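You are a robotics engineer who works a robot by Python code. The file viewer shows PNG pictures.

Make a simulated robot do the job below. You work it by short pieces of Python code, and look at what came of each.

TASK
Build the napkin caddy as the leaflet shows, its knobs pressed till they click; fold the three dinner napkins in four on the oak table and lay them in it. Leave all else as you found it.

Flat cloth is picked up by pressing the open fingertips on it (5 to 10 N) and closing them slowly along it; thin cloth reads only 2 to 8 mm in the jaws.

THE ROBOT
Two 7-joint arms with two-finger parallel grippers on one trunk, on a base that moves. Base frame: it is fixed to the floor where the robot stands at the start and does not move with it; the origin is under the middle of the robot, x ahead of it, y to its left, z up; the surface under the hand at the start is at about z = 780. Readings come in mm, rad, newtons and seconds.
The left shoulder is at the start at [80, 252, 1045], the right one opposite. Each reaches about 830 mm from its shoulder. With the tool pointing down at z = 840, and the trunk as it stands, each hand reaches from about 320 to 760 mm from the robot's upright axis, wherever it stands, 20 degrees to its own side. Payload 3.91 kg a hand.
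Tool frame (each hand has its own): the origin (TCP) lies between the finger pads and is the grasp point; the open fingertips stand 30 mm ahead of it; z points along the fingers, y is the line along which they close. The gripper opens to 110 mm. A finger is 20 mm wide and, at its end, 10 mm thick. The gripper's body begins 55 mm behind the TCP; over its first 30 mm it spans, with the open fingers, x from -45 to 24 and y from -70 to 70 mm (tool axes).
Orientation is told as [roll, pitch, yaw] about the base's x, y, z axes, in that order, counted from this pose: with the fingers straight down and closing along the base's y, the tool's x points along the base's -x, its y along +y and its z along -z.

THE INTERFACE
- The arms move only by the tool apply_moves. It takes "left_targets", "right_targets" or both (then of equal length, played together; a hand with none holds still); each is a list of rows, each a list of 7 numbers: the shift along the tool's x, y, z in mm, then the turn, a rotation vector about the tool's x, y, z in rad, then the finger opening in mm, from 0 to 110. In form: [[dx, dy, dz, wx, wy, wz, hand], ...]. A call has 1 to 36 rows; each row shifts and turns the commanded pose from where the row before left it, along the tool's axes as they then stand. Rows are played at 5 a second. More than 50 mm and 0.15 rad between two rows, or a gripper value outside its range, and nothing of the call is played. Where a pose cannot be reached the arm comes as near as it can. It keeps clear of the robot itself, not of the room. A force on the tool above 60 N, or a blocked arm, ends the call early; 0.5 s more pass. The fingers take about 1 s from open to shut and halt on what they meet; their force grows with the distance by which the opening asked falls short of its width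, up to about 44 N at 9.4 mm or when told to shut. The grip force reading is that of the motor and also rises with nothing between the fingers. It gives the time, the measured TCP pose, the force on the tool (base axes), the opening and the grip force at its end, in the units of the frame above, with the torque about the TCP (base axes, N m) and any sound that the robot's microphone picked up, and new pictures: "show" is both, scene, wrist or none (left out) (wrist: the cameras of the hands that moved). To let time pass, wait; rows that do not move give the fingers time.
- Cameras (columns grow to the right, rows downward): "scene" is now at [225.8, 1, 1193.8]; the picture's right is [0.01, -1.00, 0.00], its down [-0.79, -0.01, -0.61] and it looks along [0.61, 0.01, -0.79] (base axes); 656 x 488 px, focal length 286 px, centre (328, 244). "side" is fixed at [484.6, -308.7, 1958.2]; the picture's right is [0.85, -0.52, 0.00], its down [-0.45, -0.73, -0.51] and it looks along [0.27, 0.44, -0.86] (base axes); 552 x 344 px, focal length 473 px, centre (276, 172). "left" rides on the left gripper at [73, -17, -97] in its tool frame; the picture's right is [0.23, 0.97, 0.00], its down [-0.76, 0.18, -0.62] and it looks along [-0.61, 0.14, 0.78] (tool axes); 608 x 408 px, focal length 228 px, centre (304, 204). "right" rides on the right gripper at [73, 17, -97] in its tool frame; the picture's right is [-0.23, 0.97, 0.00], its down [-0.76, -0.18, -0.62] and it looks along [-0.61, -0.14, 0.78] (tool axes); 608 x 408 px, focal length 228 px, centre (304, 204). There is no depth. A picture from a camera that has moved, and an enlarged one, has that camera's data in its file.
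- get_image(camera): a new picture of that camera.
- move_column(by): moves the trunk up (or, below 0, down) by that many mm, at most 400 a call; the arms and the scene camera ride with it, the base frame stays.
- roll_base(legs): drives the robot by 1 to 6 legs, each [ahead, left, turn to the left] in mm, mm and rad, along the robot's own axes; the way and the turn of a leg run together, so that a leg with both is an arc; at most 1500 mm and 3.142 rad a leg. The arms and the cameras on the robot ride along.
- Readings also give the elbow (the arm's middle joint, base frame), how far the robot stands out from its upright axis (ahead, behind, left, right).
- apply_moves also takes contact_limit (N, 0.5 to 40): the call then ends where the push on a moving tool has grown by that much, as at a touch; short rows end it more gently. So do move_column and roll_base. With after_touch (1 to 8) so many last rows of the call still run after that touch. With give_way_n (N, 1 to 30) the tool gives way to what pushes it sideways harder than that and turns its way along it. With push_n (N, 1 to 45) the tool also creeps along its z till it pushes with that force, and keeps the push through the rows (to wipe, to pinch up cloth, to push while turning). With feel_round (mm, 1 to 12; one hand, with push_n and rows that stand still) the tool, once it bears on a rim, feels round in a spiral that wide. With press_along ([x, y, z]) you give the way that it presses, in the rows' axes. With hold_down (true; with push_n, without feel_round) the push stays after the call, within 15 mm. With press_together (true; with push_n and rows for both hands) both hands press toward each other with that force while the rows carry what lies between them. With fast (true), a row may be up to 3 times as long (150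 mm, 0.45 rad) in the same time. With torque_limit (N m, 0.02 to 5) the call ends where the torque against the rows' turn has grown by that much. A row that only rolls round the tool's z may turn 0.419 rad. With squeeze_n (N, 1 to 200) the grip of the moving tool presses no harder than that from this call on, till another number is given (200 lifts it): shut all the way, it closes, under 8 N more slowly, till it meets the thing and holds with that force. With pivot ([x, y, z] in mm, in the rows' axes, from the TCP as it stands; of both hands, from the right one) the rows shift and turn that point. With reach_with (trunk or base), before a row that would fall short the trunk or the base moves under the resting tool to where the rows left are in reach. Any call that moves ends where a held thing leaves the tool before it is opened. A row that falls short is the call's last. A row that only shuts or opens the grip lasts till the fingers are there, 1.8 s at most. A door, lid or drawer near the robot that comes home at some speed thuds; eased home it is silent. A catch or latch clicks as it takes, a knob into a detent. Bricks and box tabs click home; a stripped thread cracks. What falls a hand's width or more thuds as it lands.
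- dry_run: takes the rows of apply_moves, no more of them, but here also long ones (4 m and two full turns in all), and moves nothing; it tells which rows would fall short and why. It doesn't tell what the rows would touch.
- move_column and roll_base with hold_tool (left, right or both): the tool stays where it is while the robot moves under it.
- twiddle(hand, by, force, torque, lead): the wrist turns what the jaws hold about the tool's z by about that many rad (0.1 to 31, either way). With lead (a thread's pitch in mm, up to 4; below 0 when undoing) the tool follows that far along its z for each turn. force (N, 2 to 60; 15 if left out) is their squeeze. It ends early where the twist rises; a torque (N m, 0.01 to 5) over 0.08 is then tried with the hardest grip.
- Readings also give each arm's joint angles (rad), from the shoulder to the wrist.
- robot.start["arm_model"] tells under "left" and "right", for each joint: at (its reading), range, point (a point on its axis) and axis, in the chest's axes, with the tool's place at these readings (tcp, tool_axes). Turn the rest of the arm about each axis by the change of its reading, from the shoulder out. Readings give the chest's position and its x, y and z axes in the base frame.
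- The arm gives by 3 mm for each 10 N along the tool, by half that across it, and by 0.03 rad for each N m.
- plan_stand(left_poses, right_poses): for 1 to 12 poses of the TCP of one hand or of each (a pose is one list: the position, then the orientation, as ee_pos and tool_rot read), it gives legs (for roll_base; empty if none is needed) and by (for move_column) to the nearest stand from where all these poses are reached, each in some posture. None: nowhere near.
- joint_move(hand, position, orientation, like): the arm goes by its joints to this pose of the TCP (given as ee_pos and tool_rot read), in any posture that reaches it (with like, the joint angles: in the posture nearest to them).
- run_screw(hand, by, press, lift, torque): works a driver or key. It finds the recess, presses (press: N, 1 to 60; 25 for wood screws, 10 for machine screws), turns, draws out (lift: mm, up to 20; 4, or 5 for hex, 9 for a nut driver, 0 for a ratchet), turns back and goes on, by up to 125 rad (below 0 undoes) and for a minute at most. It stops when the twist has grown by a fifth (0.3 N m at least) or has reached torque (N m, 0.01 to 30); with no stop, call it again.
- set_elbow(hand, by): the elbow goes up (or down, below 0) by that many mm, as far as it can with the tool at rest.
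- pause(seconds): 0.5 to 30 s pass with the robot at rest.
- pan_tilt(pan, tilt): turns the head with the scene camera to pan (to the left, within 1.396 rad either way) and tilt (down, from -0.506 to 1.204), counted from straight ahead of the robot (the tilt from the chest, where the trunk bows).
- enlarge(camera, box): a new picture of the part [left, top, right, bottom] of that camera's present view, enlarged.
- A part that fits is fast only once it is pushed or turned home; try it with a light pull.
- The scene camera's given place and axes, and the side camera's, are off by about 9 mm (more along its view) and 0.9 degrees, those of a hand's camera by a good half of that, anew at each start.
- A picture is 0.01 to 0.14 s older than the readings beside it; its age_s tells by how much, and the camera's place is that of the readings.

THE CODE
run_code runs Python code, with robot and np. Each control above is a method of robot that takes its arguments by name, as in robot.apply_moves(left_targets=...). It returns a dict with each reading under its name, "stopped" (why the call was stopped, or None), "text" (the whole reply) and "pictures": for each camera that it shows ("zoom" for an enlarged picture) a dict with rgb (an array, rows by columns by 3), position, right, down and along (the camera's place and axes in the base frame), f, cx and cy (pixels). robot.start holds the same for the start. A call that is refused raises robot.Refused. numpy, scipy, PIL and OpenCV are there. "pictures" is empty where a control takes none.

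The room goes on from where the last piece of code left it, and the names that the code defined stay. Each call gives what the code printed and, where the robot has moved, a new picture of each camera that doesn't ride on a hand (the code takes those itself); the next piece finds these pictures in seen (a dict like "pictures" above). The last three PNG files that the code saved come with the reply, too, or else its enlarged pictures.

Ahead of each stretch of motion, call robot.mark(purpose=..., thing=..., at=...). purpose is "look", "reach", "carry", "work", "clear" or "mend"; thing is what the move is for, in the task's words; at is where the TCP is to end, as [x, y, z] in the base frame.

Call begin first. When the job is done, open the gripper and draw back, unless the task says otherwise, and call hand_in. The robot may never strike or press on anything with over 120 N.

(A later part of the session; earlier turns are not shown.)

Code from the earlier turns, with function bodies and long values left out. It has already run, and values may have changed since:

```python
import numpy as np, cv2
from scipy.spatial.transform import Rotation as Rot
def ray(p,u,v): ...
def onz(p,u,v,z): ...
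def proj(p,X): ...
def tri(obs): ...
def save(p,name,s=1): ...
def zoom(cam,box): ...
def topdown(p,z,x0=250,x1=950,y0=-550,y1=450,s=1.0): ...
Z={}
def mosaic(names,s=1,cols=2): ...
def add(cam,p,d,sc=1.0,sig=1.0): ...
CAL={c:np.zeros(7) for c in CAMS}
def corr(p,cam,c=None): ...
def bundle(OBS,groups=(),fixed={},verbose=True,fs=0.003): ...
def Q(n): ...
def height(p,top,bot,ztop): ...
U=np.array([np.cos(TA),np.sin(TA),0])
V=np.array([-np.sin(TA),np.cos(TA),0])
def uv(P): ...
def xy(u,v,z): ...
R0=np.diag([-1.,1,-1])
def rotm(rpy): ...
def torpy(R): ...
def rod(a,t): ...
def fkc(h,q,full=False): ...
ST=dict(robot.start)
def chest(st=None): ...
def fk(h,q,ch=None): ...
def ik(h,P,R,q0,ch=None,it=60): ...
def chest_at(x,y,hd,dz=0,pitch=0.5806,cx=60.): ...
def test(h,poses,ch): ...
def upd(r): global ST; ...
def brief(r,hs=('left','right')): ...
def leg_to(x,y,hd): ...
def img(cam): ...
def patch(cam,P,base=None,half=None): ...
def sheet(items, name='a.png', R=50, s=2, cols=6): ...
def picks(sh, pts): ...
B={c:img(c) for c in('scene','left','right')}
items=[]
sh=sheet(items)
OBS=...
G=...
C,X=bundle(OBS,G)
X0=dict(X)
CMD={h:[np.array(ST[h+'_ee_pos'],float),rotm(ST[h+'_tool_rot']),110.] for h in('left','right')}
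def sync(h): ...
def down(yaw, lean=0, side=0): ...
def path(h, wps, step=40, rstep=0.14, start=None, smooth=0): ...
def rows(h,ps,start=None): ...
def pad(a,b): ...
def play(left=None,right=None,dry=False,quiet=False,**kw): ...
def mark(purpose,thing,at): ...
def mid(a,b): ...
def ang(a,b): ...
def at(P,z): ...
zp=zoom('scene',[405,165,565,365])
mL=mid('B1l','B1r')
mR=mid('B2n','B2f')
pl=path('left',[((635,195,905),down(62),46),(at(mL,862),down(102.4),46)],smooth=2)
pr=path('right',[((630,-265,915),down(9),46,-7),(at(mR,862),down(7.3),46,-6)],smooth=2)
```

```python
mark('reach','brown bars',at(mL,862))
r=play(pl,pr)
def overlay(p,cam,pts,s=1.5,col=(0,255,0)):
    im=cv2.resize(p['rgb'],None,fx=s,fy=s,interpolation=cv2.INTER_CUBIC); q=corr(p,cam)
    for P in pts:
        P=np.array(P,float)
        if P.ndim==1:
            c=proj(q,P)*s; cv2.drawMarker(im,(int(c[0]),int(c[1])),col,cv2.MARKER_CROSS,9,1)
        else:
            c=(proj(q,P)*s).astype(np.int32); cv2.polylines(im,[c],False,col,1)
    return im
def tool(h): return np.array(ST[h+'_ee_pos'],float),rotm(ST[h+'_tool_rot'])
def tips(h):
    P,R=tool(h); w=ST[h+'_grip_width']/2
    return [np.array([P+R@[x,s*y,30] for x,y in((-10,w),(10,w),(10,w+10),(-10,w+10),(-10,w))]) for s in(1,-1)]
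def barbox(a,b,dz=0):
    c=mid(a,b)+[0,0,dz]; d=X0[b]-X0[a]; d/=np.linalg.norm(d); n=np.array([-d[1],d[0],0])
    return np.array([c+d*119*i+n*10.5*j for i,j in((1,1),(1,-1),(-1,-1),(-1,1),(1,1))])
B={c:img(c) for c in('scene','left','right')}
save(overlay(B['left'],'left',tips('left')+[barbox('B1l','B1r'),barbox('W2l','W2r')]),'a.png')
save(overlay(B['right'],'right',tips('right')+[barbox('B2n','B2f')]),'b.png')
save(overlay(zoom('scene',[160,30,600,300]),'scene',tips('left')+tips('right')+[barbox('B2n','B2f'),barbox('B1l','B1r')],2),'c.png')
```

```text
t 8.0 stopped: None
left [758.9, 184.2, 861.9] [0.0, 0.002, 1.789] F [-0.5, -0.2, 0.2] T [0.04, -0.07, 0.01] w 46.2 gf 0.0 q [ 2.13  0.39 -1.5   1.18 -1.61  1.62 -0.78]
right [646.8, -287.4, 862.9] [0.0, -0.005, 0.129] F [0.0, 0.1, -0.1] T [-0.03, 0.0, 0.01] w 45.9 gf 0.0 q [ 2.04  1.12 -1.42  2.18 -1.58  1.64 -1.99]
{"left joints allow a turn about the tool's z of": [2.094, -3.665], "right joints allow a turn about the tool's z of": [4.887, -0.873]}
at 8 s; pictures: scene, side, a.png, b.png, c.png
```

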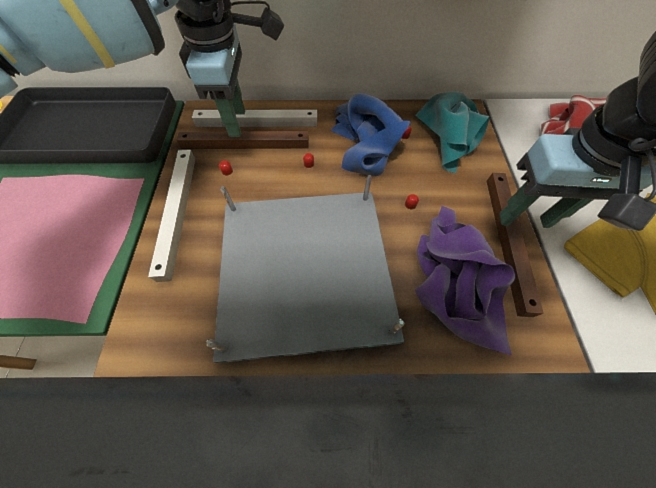

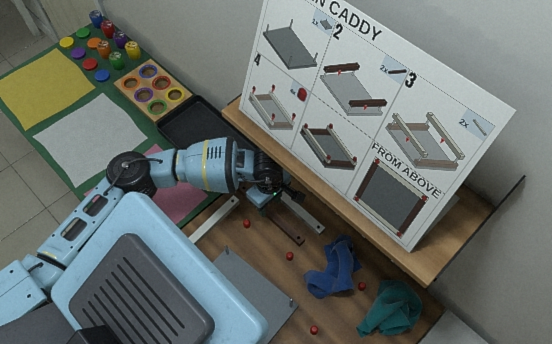

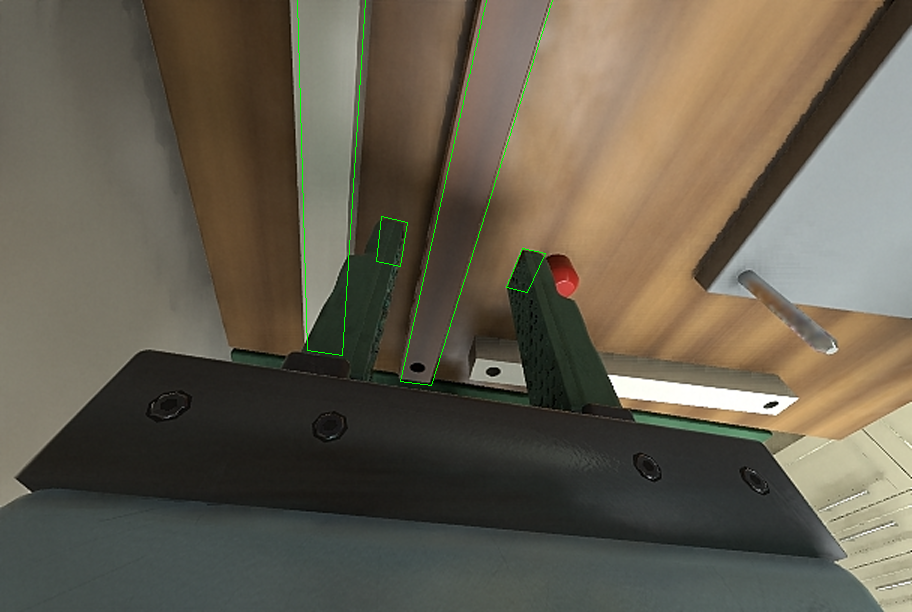

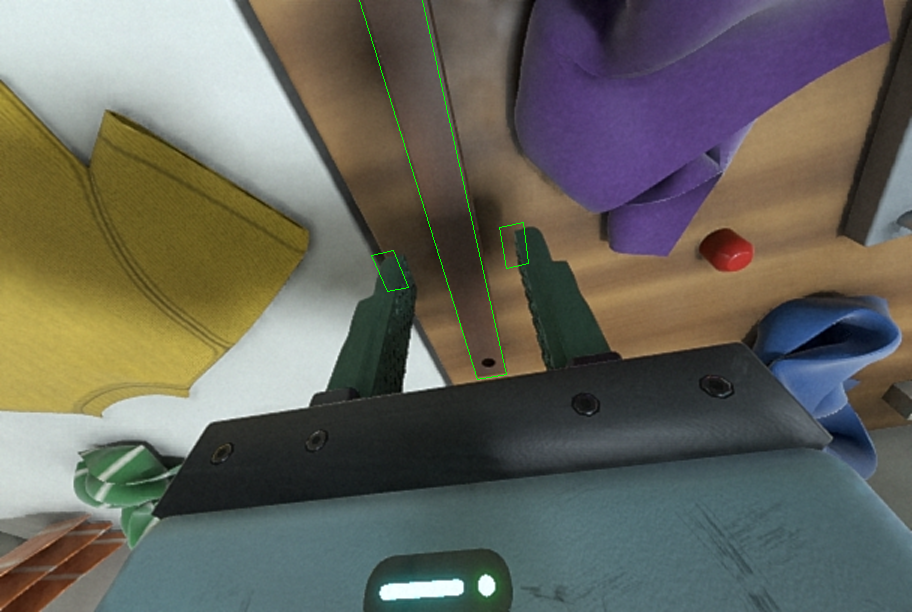

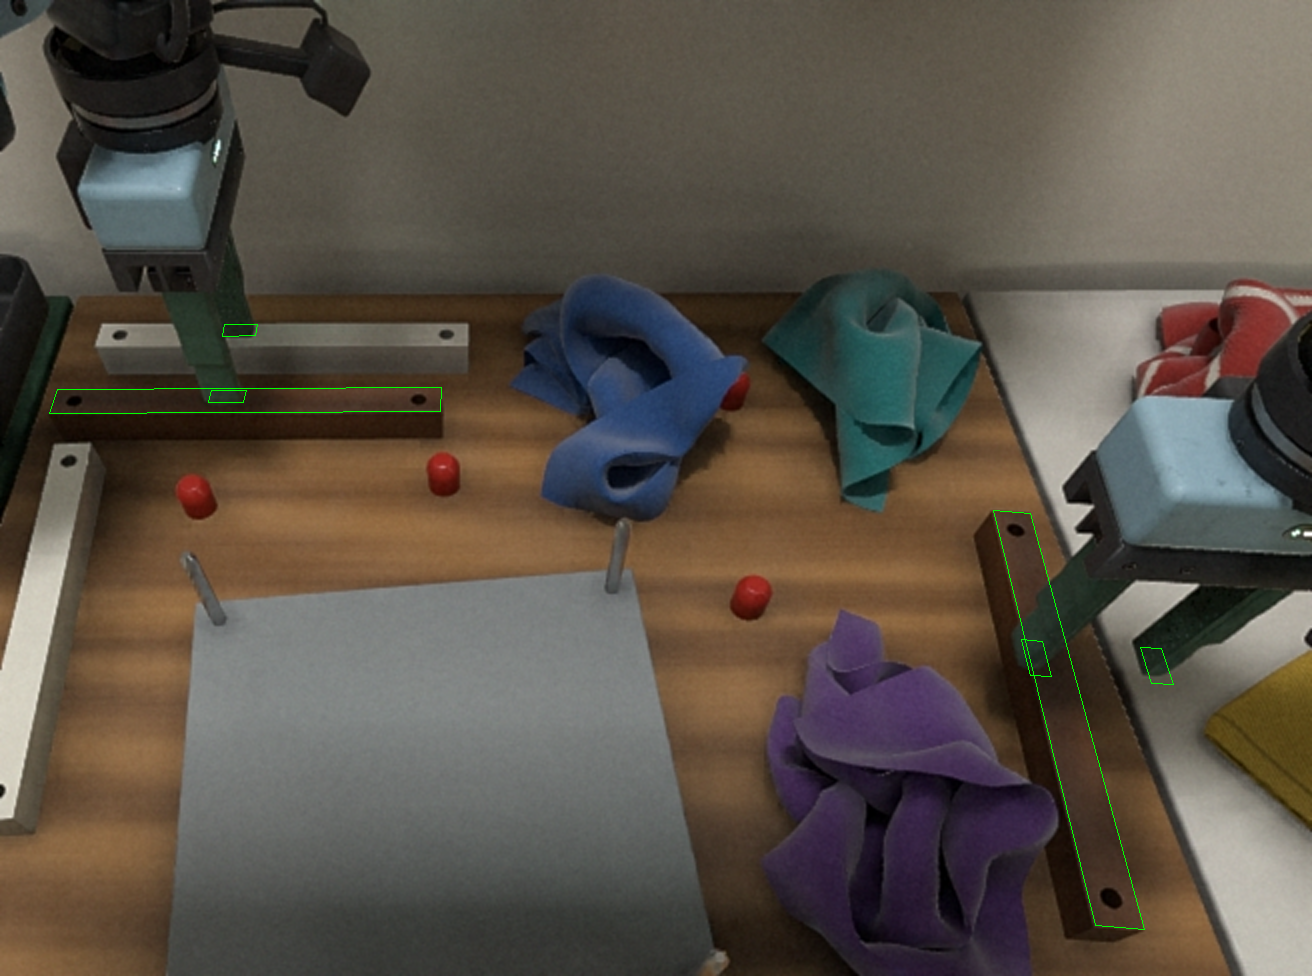

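```python
OFF={'left':-4*V,'right':-4*V-2*U}
gl=at(mL,819)+OFF['left']; gr=at(mR,819)+OFF['right']
mark('reach','brown bars',gl)
r=play(path('left',[(at(gl,838),None,46),(gl,None,46,-2)]),path('right',[(at(gr,838),None,46),(gr,None,46,-2)]),contact_limit=10)
if not r['stopped']:
    r=play(path('left',[(None,None,0)]),path('right',[(None,None,0)]))
B={c:img(c) for c in('scene','left','right')}
save(overlay(B['left'],'left',tips('left')+[barbox('B1l','B1r'),barbox('W2l','W2r')]),'a.png')
save(overlay(B['right'],'right',tips('right')+[barbox('B2n','B2f')]),'b.png')
save(overlay(zoom('scene',[160,30,600,330]),'scene',tips('left')+tips('right')+[barbox('B2n','B2f'),barbox('B1l','B1r')],2),'c.png')
```

```text
t 10.1 stopped: None
left [760.3, 179.7, 818.7] [-0.002, 0.002, 1.787] F [0.1, 0.3, 0.0] T [-0.03, -0.01, 0.0] w 46.2 gf 0.1 q [ 2.06  0.37 -1.52  1.17 -1.65  1.55 -0.78]
right [645.4, -291.1, 819.8] [0.0, -0.005, 0.127] F [0.1, 0.0, -0.2] T [0.01, 0.01, 0.0] w 45.9 gf 0.1 q [ 1.99  1.13 -1.5   2.19 -1.67  1.55 -2.  ]
{"left joints allow a turn about the tool's z of": [2.094, -3.84], "right joints allow a turn about the tool's z of": [4.887, -0.873]}
t 10.8 stopped: None
left [760.3, 179.6, 818.8] [-0.002, 0.002, 1.787] F [0.4, 0.4, 0.3] T [-0.01, 0.01, -0.01] w 20.7 gf 44.2 q [ 2.06  0.37 -1.52  1.17 -1.65  1.55 -0.78]
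right [645.4, -291.3, 819.7] [0.0, -0.005, 0.127] F [0.1, -0.4, 0.2] T [0.07, -0.04, 0.0] w 20.7 gf 43.6 q [ 1.99  1.13 -1.5   2.19 -1.67  1.55 -2.  ]
{'left_mean force': [0.23, 0.2, 0.22], 'right_mean force': [0.2, -0.29, 0.2], "left joints allow a turn about the tool's z of": [2.094, -3.84], "right joints allow a turn about the tool's z of": [4.887, -0.873]}
at 11 s; pictures: scene, side, a.png, b.png, c.png
```

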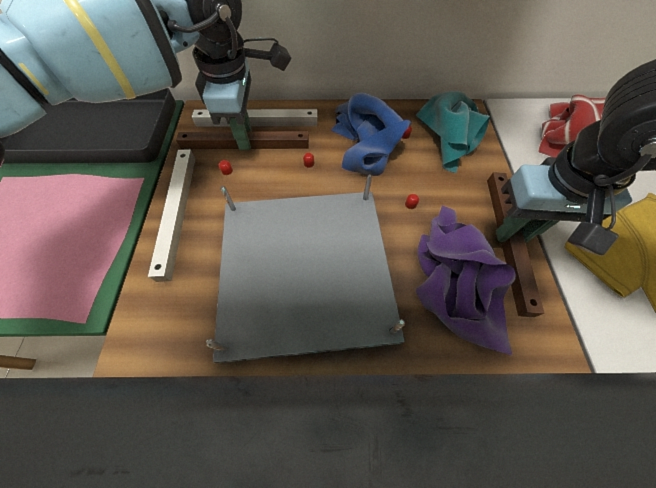

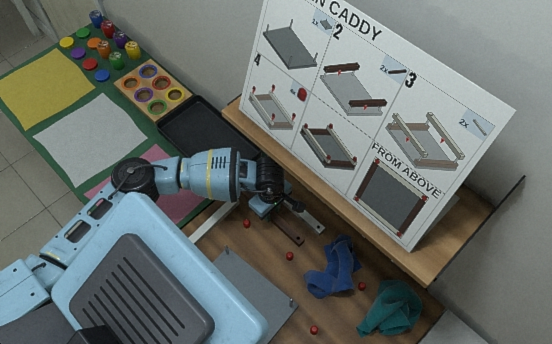

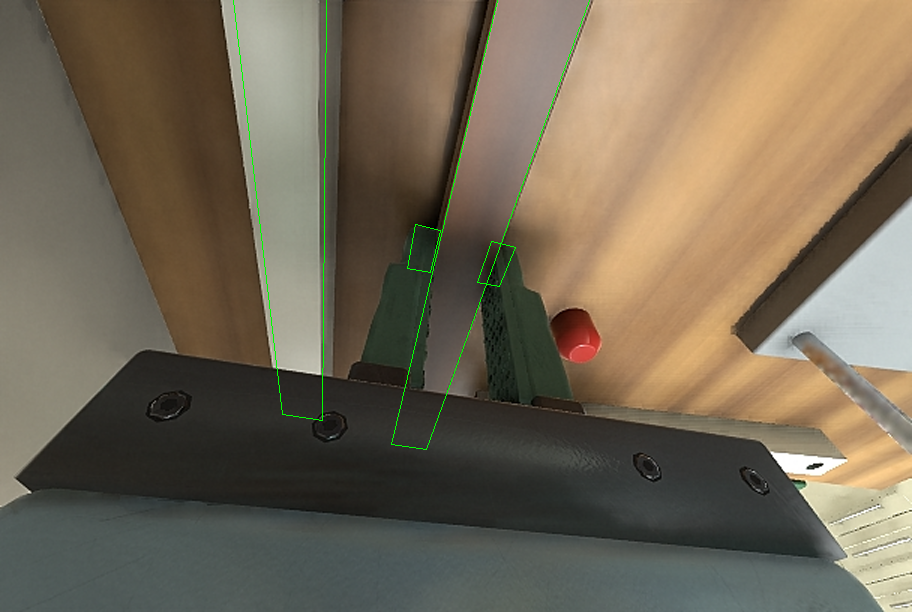

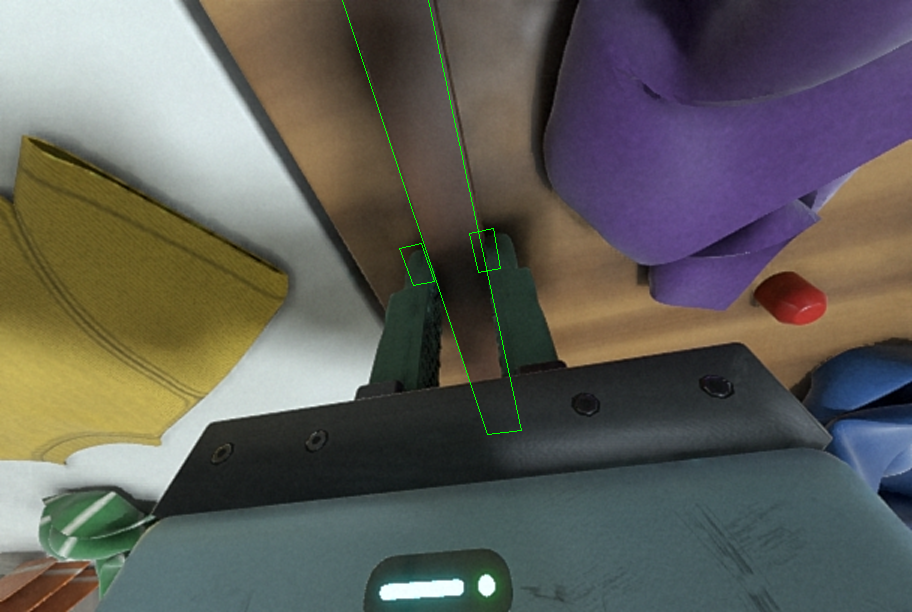

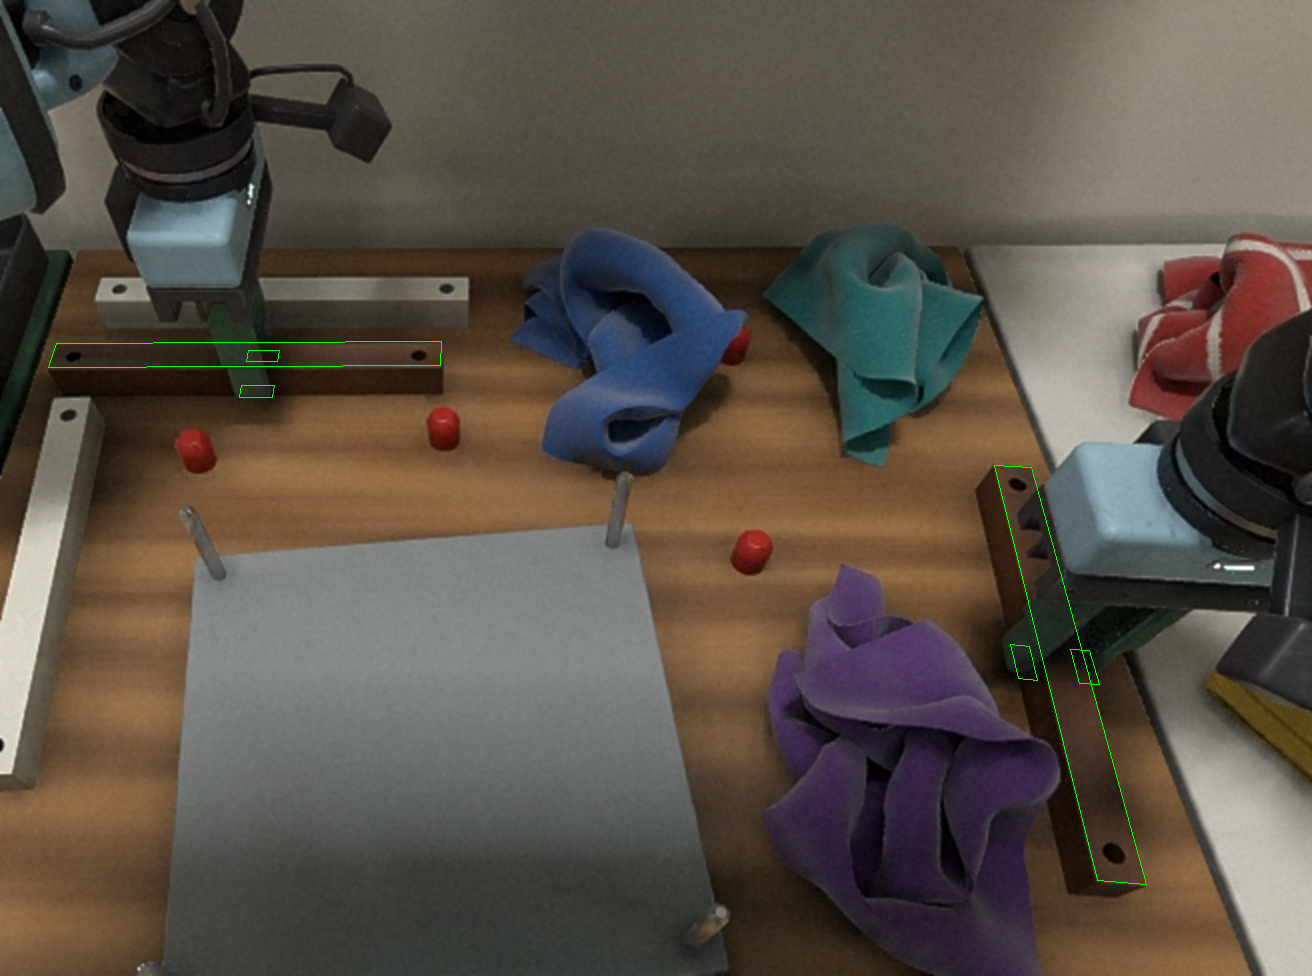

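```python
HELD={}
def hold(h,names):
    P,R=tool(h); HELD[h]={n:R.T@(X0[n]-P) for n in names}
def held(h):
    P,R=tool(h); return {n:P+R@x for n,x in HELD[h].items()}
def seat_pose(h,a,b,pa,pb,z):
    # tool pose (level) that puts held points a,b over pa,pb
    la,lb=HELD[h][a],HELD[h][b]; d=X0[pb]-X0[pa]; dl=R0@(lb-la)
    yaw=np.degrees(np.arctan2(d[1],d[0])-np.arctan2(dl[1],dl[0])); R=down(yaw)
    return at(mid(pa,pb)-R@(la+lb)/2,z),R,yaw
hold('left',['B1l','B1r']); hold('right',['B2n','B2f']); print(HELD)
Pl,Rl,yl=seat_pose('left','B1r','B1l','PNL','PFL',896); Pr,Rr,yr=seat_pose('right','B2n','B2f','PNR','PFR',897)
print(Pl,yl,Pr,yr)
pl=path('left',[(at(gl,880),None,0,-2),((735,175,912),down(92),0,-2),(at(Pl,912)+[15,3,0],down(22),0),(Pl,Rl,0,-2)],smooth=1)
pr=path('right',[(at(gr,880),None,0,-2),((640,-272,922),None,0,-2),(at(Pr,915)+[5,-12,0],Rr,0,-9),(Pr,Rr,0,-2)],smooth=1)
r=play(pl,pr,dry=True)
if 'every row' in r['text']:
    mark('carry','brown bars',Pl); r=play(pl,pr)
    B={c:img(c) for c in('scene','left','right','side')}
    hl,hr=held('left'),held('right')
    items=[]
    for cam in('scene','side'):
        for n,P in {**hl,**hr}.items(): items.append((n+' '+cam,cam,patch(cam,P,B[cam]),P))
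    sh=sheet(items,R=75,cols=4)
    save(B['left'],'b.png',1.3);save(B['right'],'c.png',1.3)
```

```text
{'left': {'B1l': array([-110.028,   -0.2  ,   15.001]), 'B1r': array([101.632,  -0.344,  15.476])}, 'right': {'B2n': array([103.975,   4.445,  15.655]), 'B2f': array([-107.534,    4.435,   16.687])}}
[499.545 112.068 896.   ] 17.525597478875206 [567.263 -93.946 897.   ] 17.562593621174745
15 rows every row is in reach
t 14.4 stopped: None
left [499.9, 112.5, 895.9] [0.002, 0.0, 0.307] F [0.5, -0.1, -1.1] T [0.0, 0.07, -0.01] w 20.7 gf 44.1 q [ 2.14  0.7  -1.41  2.31 -1.47  1.69 -1.43]
right [567.4, -94.0, 897.1] [0.0, 0.001, 0.307] F [-0.1, -0.7, -0.5] T [0.09, 0.0, -0.01] w 20.7 gf 43.7 q [ 2.16  0.5  -1.44  2.14 -1.49  1.68 -1.58]
{"left joints allow a turn about the tool's z of": [1.571, -4.363], "right joints allow a turn about the tool's z of": [4.538, -1.396]}
at 14 s; pictures: scene, side, a.png, b.png, c.png
```

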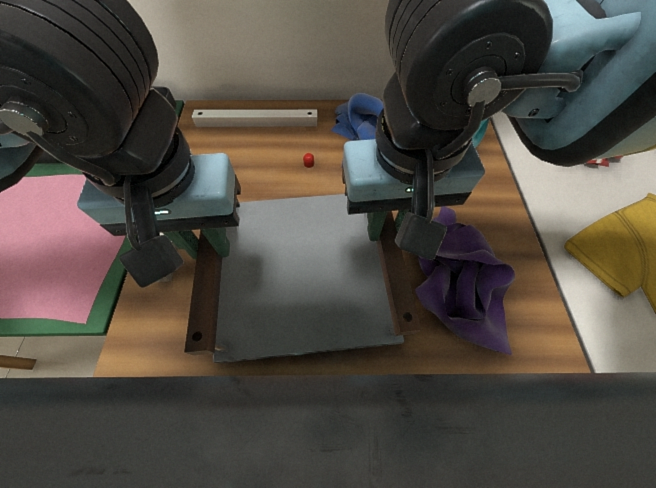

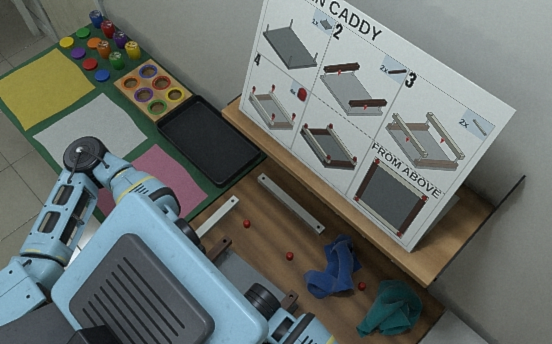

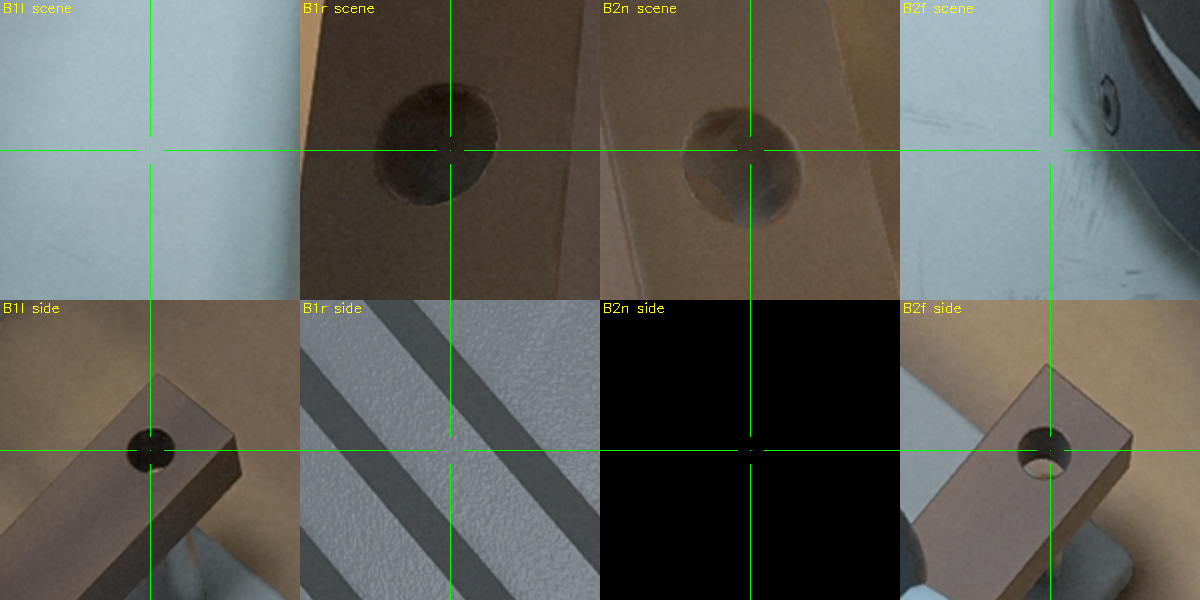

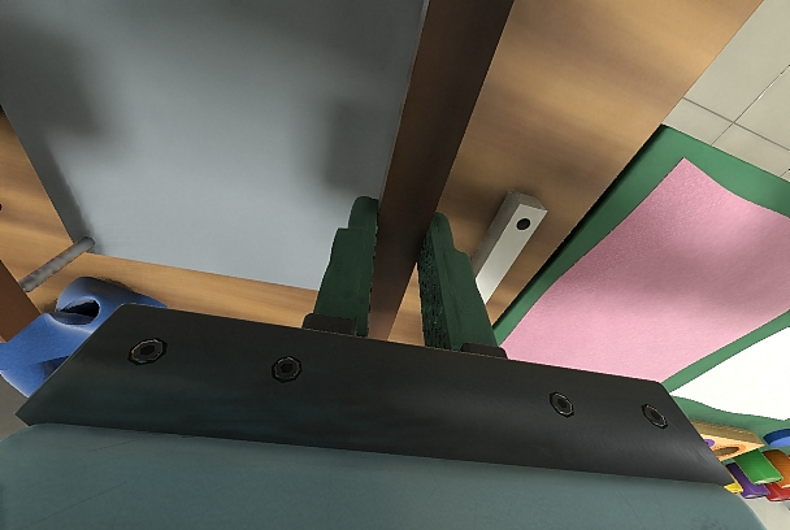

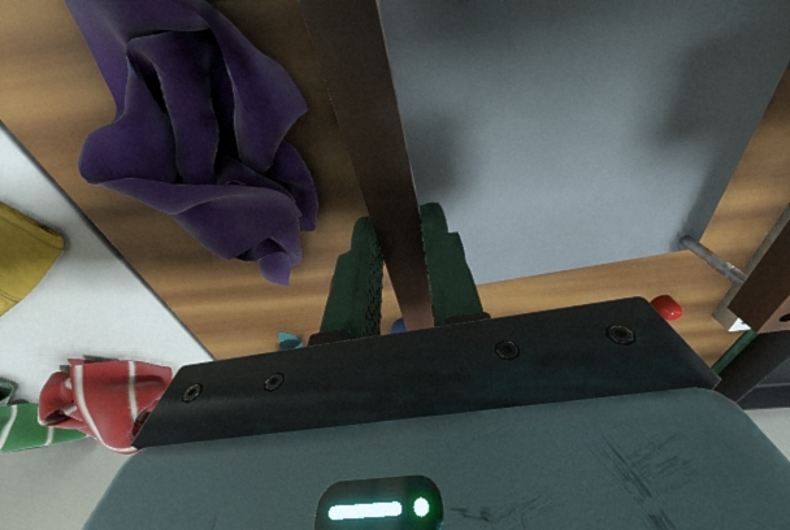

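```python
ob=picks(sh,[(437,143),(743,167),(151,451),(1044,453)])
H={**hl,**hr}; tgt=dict(B1l='PFL',B1r='PNL',B2n='PNR',B2f='PFR')
M={}
for cam,p,n,u,v,_ in ob:
    M[n]=onz(corr(p,cam),u,v,H[n][2]); print(n,cam,M[n].round(1),'err',uv(M[n]-X0[tgt[n]])[:2].round(1))
# check that the scene/side registration still holds on fixed points
items=[(n+' '+cam,cam,patch(cam,X0[n],B[cam]),X0[n]) for cam,n in(('scene','W2l'),('scene','W2r'),('scene','K2'),('side','W2l'),('side','W2r'),('side','W1f'))]
sh2=sheet(items)
```

```text
B1r scene [403.4  82.8 880.4] err [1.1 1.5]
B2n scene [ 465.4 -120.7  881.5] err [-1.2  0.7]
B1l side [604.9 145.3 880.9] err [0.3 0.2]
B2f side [667.3 -57.1 880.3] err [-1.3  0.4]
at 14 s; pictures: a.png
```

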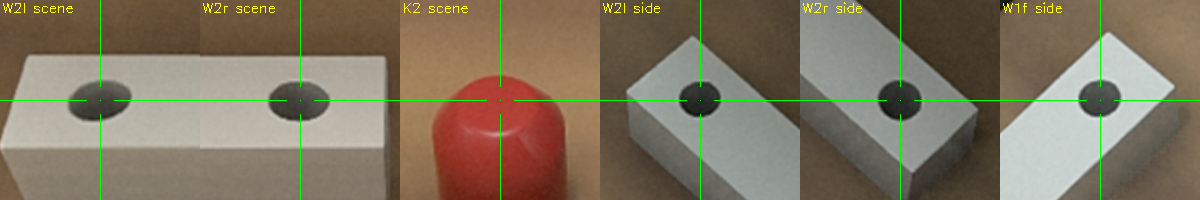

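```python
Pl2=Pl-0.7*U-0.85*V; Rl2=down(yl+0.3); Pr2=Pr+1.25*U-0.55*V
mark('carry','brown bars',at(Pl2,834))
r=play(path('left',[(at(Pl2,893),Rl2,0),(at(Pl2,880),None,0,-4),(at(Pl2,838),None,0,-3),(at(Pl2,833.7),None,0,-2)]),path('right',[(at(Pr2,894),Rr,0),(at(Pr2,881),None,0,-4),(at(Pr2,839),None,0,-3),(at(Pr2,834.6),None,0,-2)]),contact_limit=8)
save(zoom('scene',[150,180,470,380]),'a.png',1.5)
```

```text
t 17.8 stopped: None
left [498.8, 111.1, 835.7] [-0.002, -0.012, 0.309] F [-1.6, 0.2, 3.2] T [0.08, -0.44, 0.03] w 20.7 gf 43.5 q [ 2.03  0.7  -1.52  2.33 -1.67  1.61 -1.43]
right [568.9, -94.5, 836.5] [-0.002, -0.003, 0.306] F [0.6, -0.2, 1.2] T [0.08, -0.15, 0.0] w 20.7 gf 44.0 q [ 2.06  0.51 -1.54  2.15 -1.65  1.6  -1.59]
{"left joints allow a turn about the tool's z of": [1.571, -4.363], "right joints allow a turn about the tool's z of": [4.538, -1.396]}
at 18 s; pictures: scene, side, a.png
```

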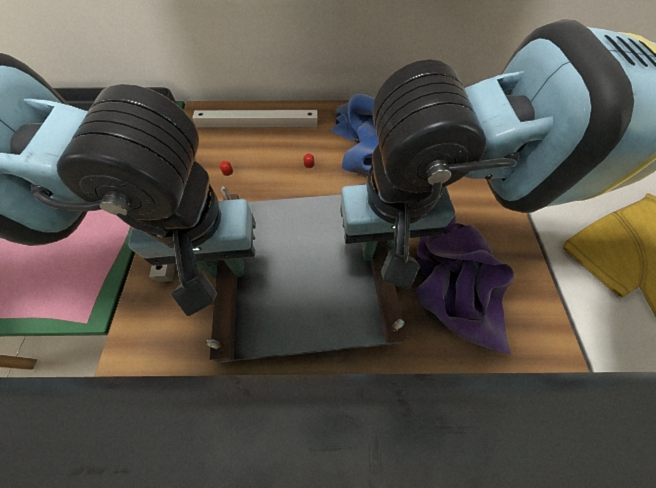

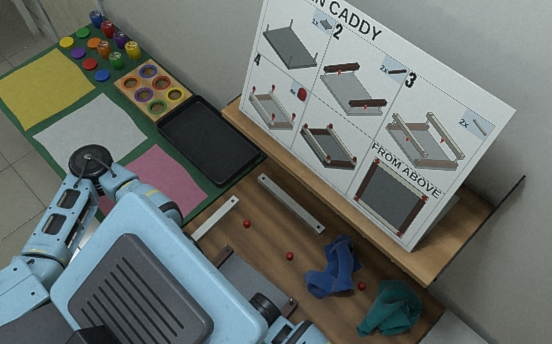

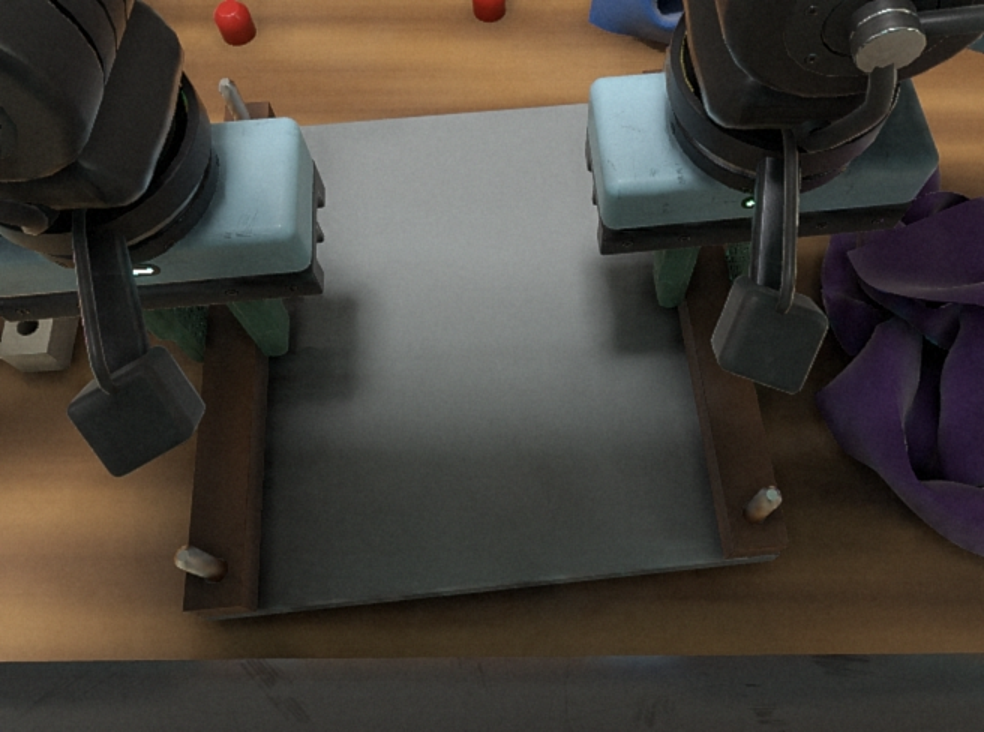

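```python
mark('clear','brown bars',at(Pl2,890))
r=play(path('left',[(None,None,44,-3),(at(Pl2,895),None,44,-2)]),path('right',[(None,None,44,-3),(at(Pr2,895),None,44,-2)]),quiet=True)
mL=mid('W2l','W2r'); yW=ang('W2r','W2l'); print(mL,yW)
pl=path('left',[((650,150,908),down(60),44,-6),(at(mL,875)+OFF['left']-25*U,down(yW-3),44,-5),(at(mL,858)+OFF['left'],down(yW),44,-2)],smooth=1)
K4=X0['K4']
pr=path('right',[((690,-120,925),down(-30),44,-6),(at(K4,922)+OFF['right']-20*U,down(-75),44,-5),(at(K4,905)+OFF['right'],down(-78),44,-2)],smooth=1)
r=play(pl,pr,dry=True)
if 'every row' in r['text']:
    mark('reach','white bar',at(mL,858)); r=play(pl,pr)
    B={c:img(c) for c in('scene','left','right','side')}
    save(overlay(B['left'],'left',tips('left')+[barbox('W2l','W2r')]),'a.png')
    save(overlay(B['right'],'right',tips('right')+[K4,X0['K2'],X0['K3'],X0['PFR']]),'b.png')
    save(overlay(zoom('scene',[160,30,500,230]),'scene',tips('left')+tips('right')+[barbox('W2l','W2r')],2),'c.png')
```

```text
[821.682 181.095 803.547] 102.20434779762688
14 rows every row is in reach
t 23.3 stopped: None
left [822.0, 177.1, 858.0] [0.0, 0.002, 1.782] F [-0.6, 0.3, 0.1] T [-0.02, -0.08, 0.0] w 43.9 gf 0.1 q [ 2.12  0.1  -1.48  0.6  -1.66  1.6  -1.07]
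right [845.5, -114.9, 905.4] [-0.002, 0.0, -1.363] F [0.3, -0.2, -0.6] T [0.02, 0.04, 0.0] w 43.9 gf 0.0 q [ 2.19  0.32 -1.48  1.01 -1.59  1.68 -0.87]
{"left joints allow a turn about the tool's z of": [1.92, -4.014], "right joints allow a turn about the tool's z of": [3.84, -2.094]}
at 23 s; pictures: scene, side, a.png, b.png, c.png
```

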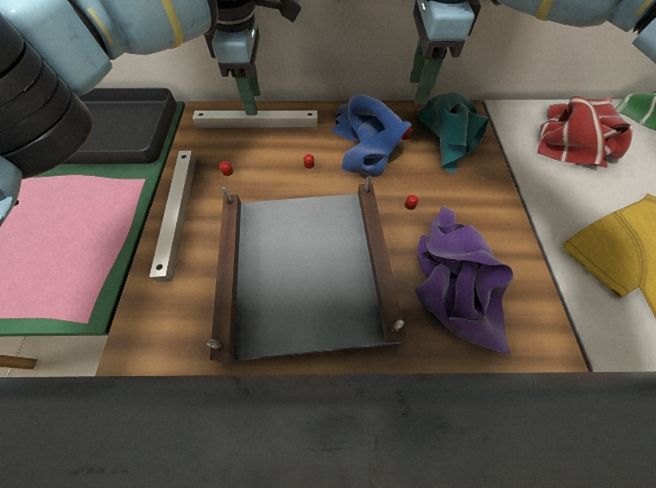

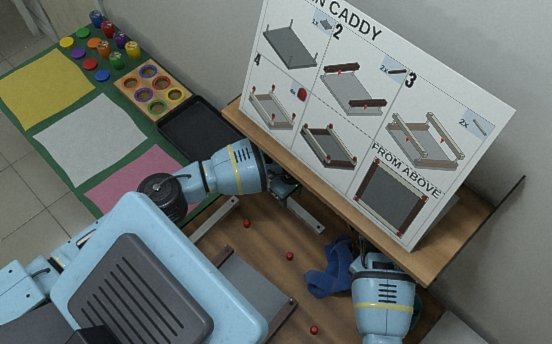

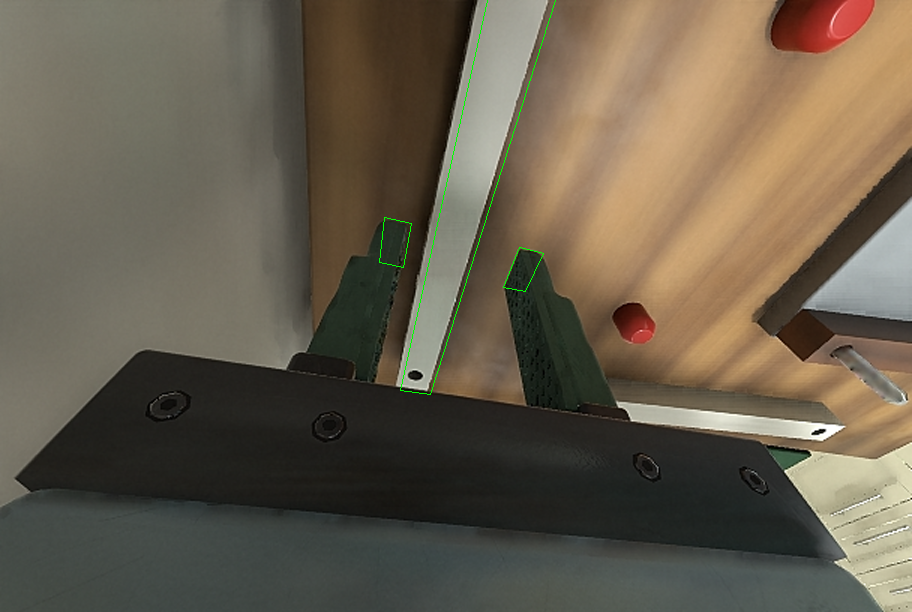

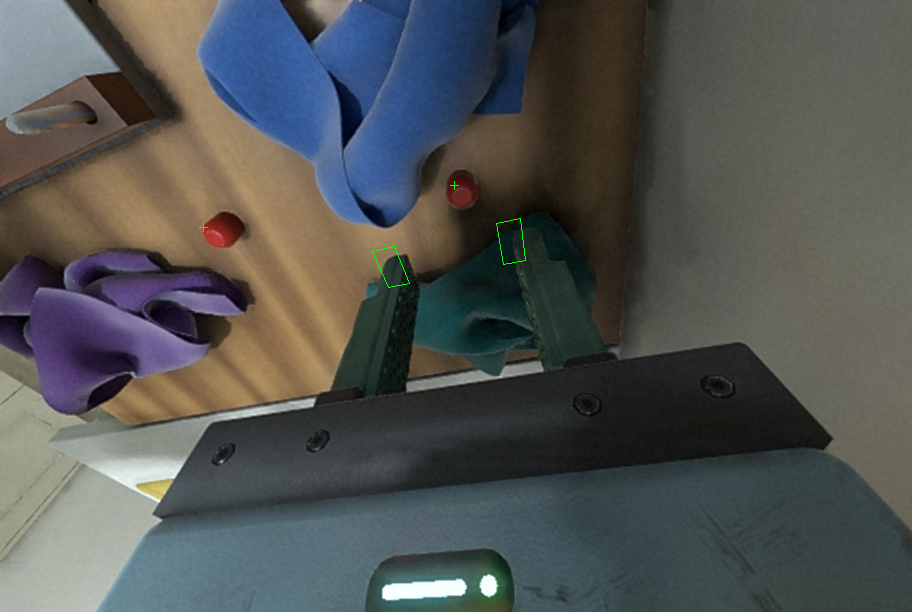

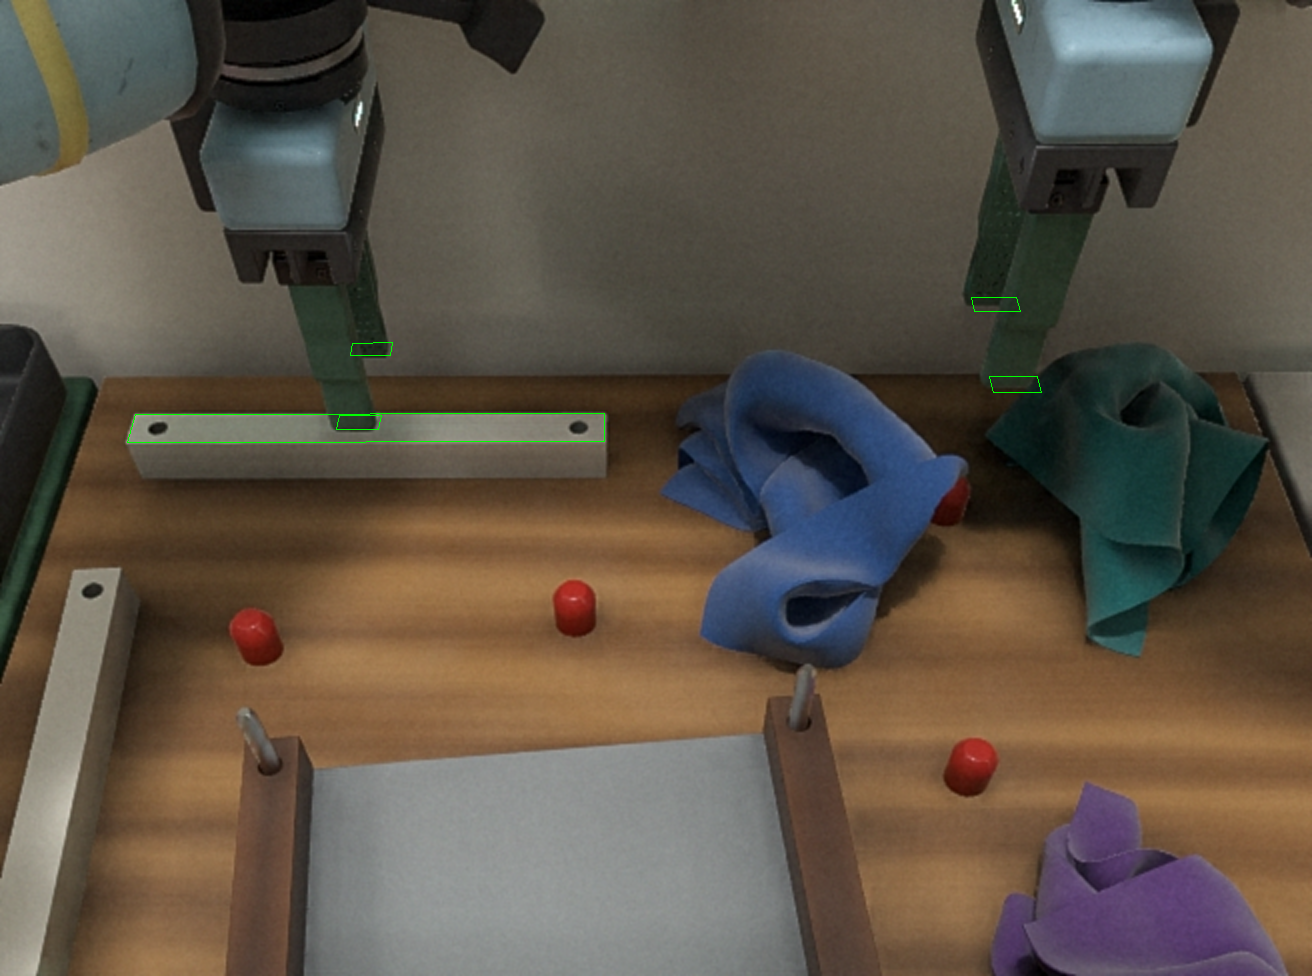

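```python
gl=at(mL,819)+OFF['left']+2*U; gr=at(K4,817.5)+OFF['right']+1.5*V
mark('reach','white bar and knob',gl)
r=play(path('left',[(at(gl,840),None,44,-3)]),path('right',[(at(gr,840),None,40,-3)]),quiet=True)
r=play(path('left',[(gl,None,44,-2)]),path('right',[(gr,None,40,-2)]),contact_limit=8)
if not r['stopped']:
    r=play(path('left',[(None,None,0)]),path('right',[(None,None,0)]))
B={c:img(c) for c in('scene','left','right','side')}
save(overlay(B['left'],'left',tips('left')+[barbox('W2l','W2r')]),'a.png')
zk=zoom('right',[250,120,380,220]); save(zk,'b.png',1.5)
items=[(n+' '+cam,cam,patch(cam,X0[n],B[cam]),X0[n]) for cam,n in(('scene','W2l'),('scene','W2r'),('scene','PFL'),('scene','PFR'),('scene','PNL'),('scene','PNR'))]
sh=sheet(items,'c.png')
```

```text
t 25.7 stopped: None
left [824.5, 177.9, 819.2] [0.0, 0.003, 1.782] F [-0.1, -0.1, 0.3] T [0.01, -0.02, 0.0] w 43.9 gf 0.0 q [ 2.07  0.07 -1.5   0.54 -1.67  1.54 -1.1 ]
right [845.5, -112.8, 818.4] [-0.002, 0.0, -1.365] F [0.1, 0.2, -0.2] T [-0.01, 0.01, 0.0] w 39.8 gf 0.0 q [ 2.06  0.32 -1.52  1.01 -1.66  1.55 -0.87]
{"left joints allow a turn about the tool's z of": [1.92, -4.014], "right joints allow a turn about the tool's z of": [3.84, -2.094]}
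t 26.4 stopped: None
left [824.6, 178.0, 819.3] [0.0, 0.003, 1.782] F [0.0, 0.3, 0.1] T [0.0, 0.01, 0.0] w 20.7 gf 44.2 q [ 2.07  0.07 -1.5   0.54 -1.67  1.54 -1.1 ]
right [845.4, -112.6, 818.3] [-0.002, 0.0, -1.356] F [0.1, 0.1, -0.1] T [-0.01, 0.01, 0.01] w 18.4 gf 44.1 q [ 2.06  0.32 -1.52  1.01 -1.66  1.55 -0.88]
{'left_mean force': [-0.04, 0.19, 0.14], 'right_mean force': [0.02, 0.03, -0.09], "left joints allow a turn about the tool's z of": [1.92, -4.014], "right joints allow a turn about the tool's z of": [3.84, -2.094]}
at 26 s; pictures: scene, side, a.png, b.png, c.png
```

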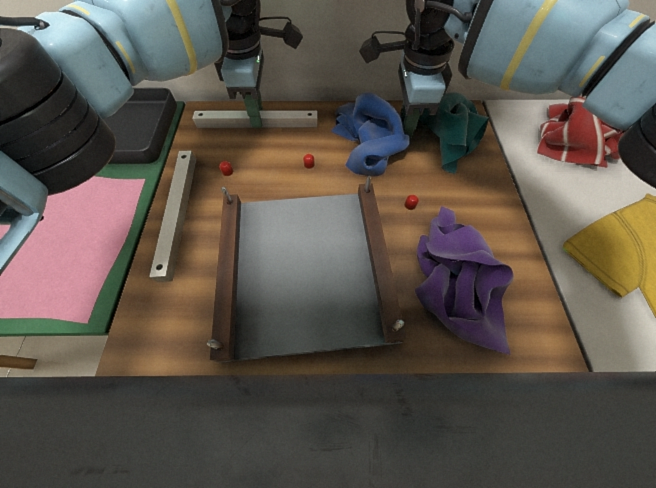

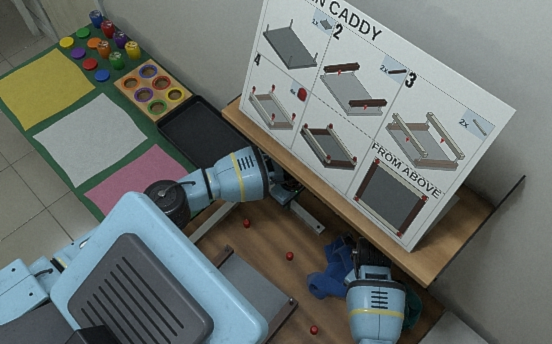

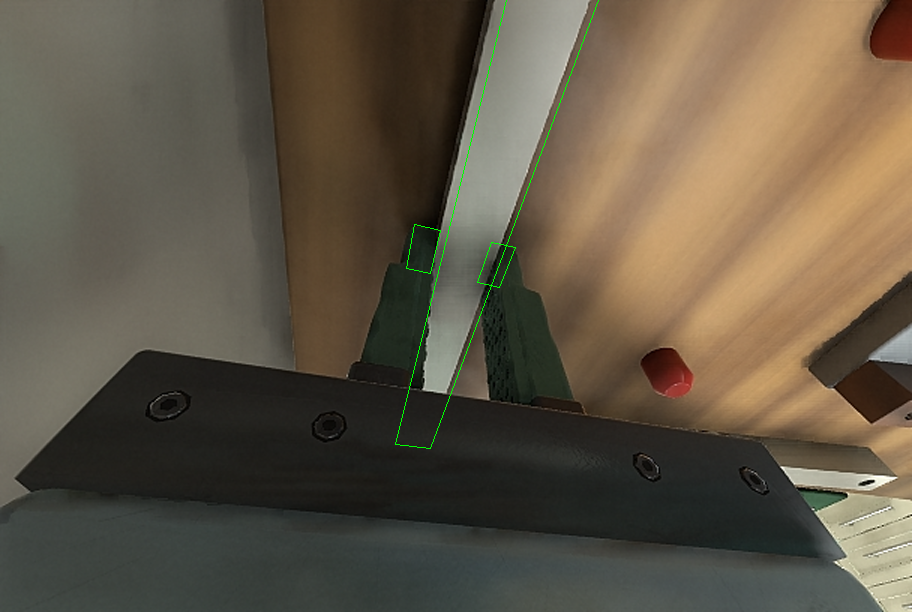

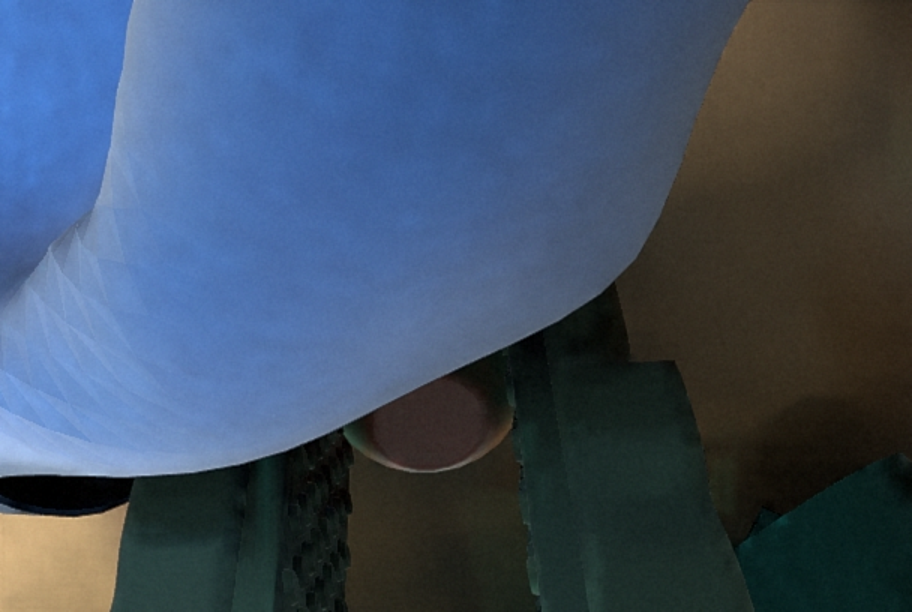

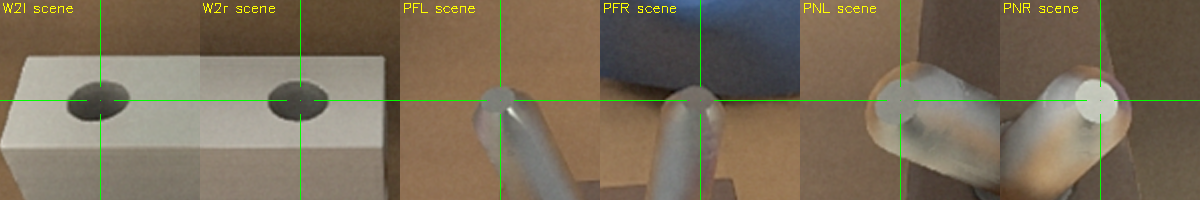

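```python
hold('left',['W2l','W2r']); hold('right',['K4']); print(HELD)
Pl,Rl,yl=seat_pose('left','W2r','W2l','PFR','PFL',896); print(Pl,yl)
pl=path('left',[(at(gl,870),None,0,-2),(at(gl,905)-45*U,None,0,-2),(at(Pl,908)+20*U,Rl,0,-5),(Pl,Rl,0,-2)],smooth=1)
Wr=xy(700,-345,915)
pr=path('right',[(at(gr,870)-4*V,None,0,-2),(at(gr,918)-12*V,None,0,-2),(Wr,down(-45),0,-7)],smooth=1)
r=play(pl,pr,dry=True)
if 'every row' in r['text']:
    mark('carry','white bar',Pl); r=play(pl,pr)
    B={c:img(c) for c in('scene','left','right','side')}
    hl=held('left'); items=[]
    for cam in('scene','side'):
        for n,P in hl.items(): items.append((n+' '+cam,cam,patch(cam,P,B[cam]),P))
    sh=sheet(items,R=75,cols=4)
    save(zoom('right',[250,120,380,220]),'b.png',1.3);save(B['right'],'c.png',1.3)
```

```text
{'left': {'W2l': array([-109.535,    2.396,   15.435]), 'W2r': array([102.165,   2.014,  16.05 ])}, 'right': {'K4': array([ 2.193,  2.546, 15.874])}}
[639.814  41.054 896.   ] 107.4542767315556
11 rows every row is in reach
t 29.1 stopped: None
left [639.1, 41.2, 896.3] [0.0, 0.004, 1.878] F [0.1, 0.5, -0.3] T [-0.07, 0.01, 0.01] w 20.7 gf 44.4 q [ 2.15  0.34 -1.45  1.72 -1.55  1.68 -0.09]
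right [756.6, -190.9, 916.0] [0.0, -0.001, -0.787] F [0.0, -0.1, -0.1] T [0.03, 0.0, 0.0] w 18.4 gf 43.8 q [ 2.19  0.7  -1.46  1.64 -1.53  1.71 -1.19]
{"left joints allow a turn about the tool's z of": [2.793, -3.142], "right joints allow a turn about the tool's z of": [4.189, -1.745]}
at 29 s; pictures: scene, side, a.png, b.png, c.png
```

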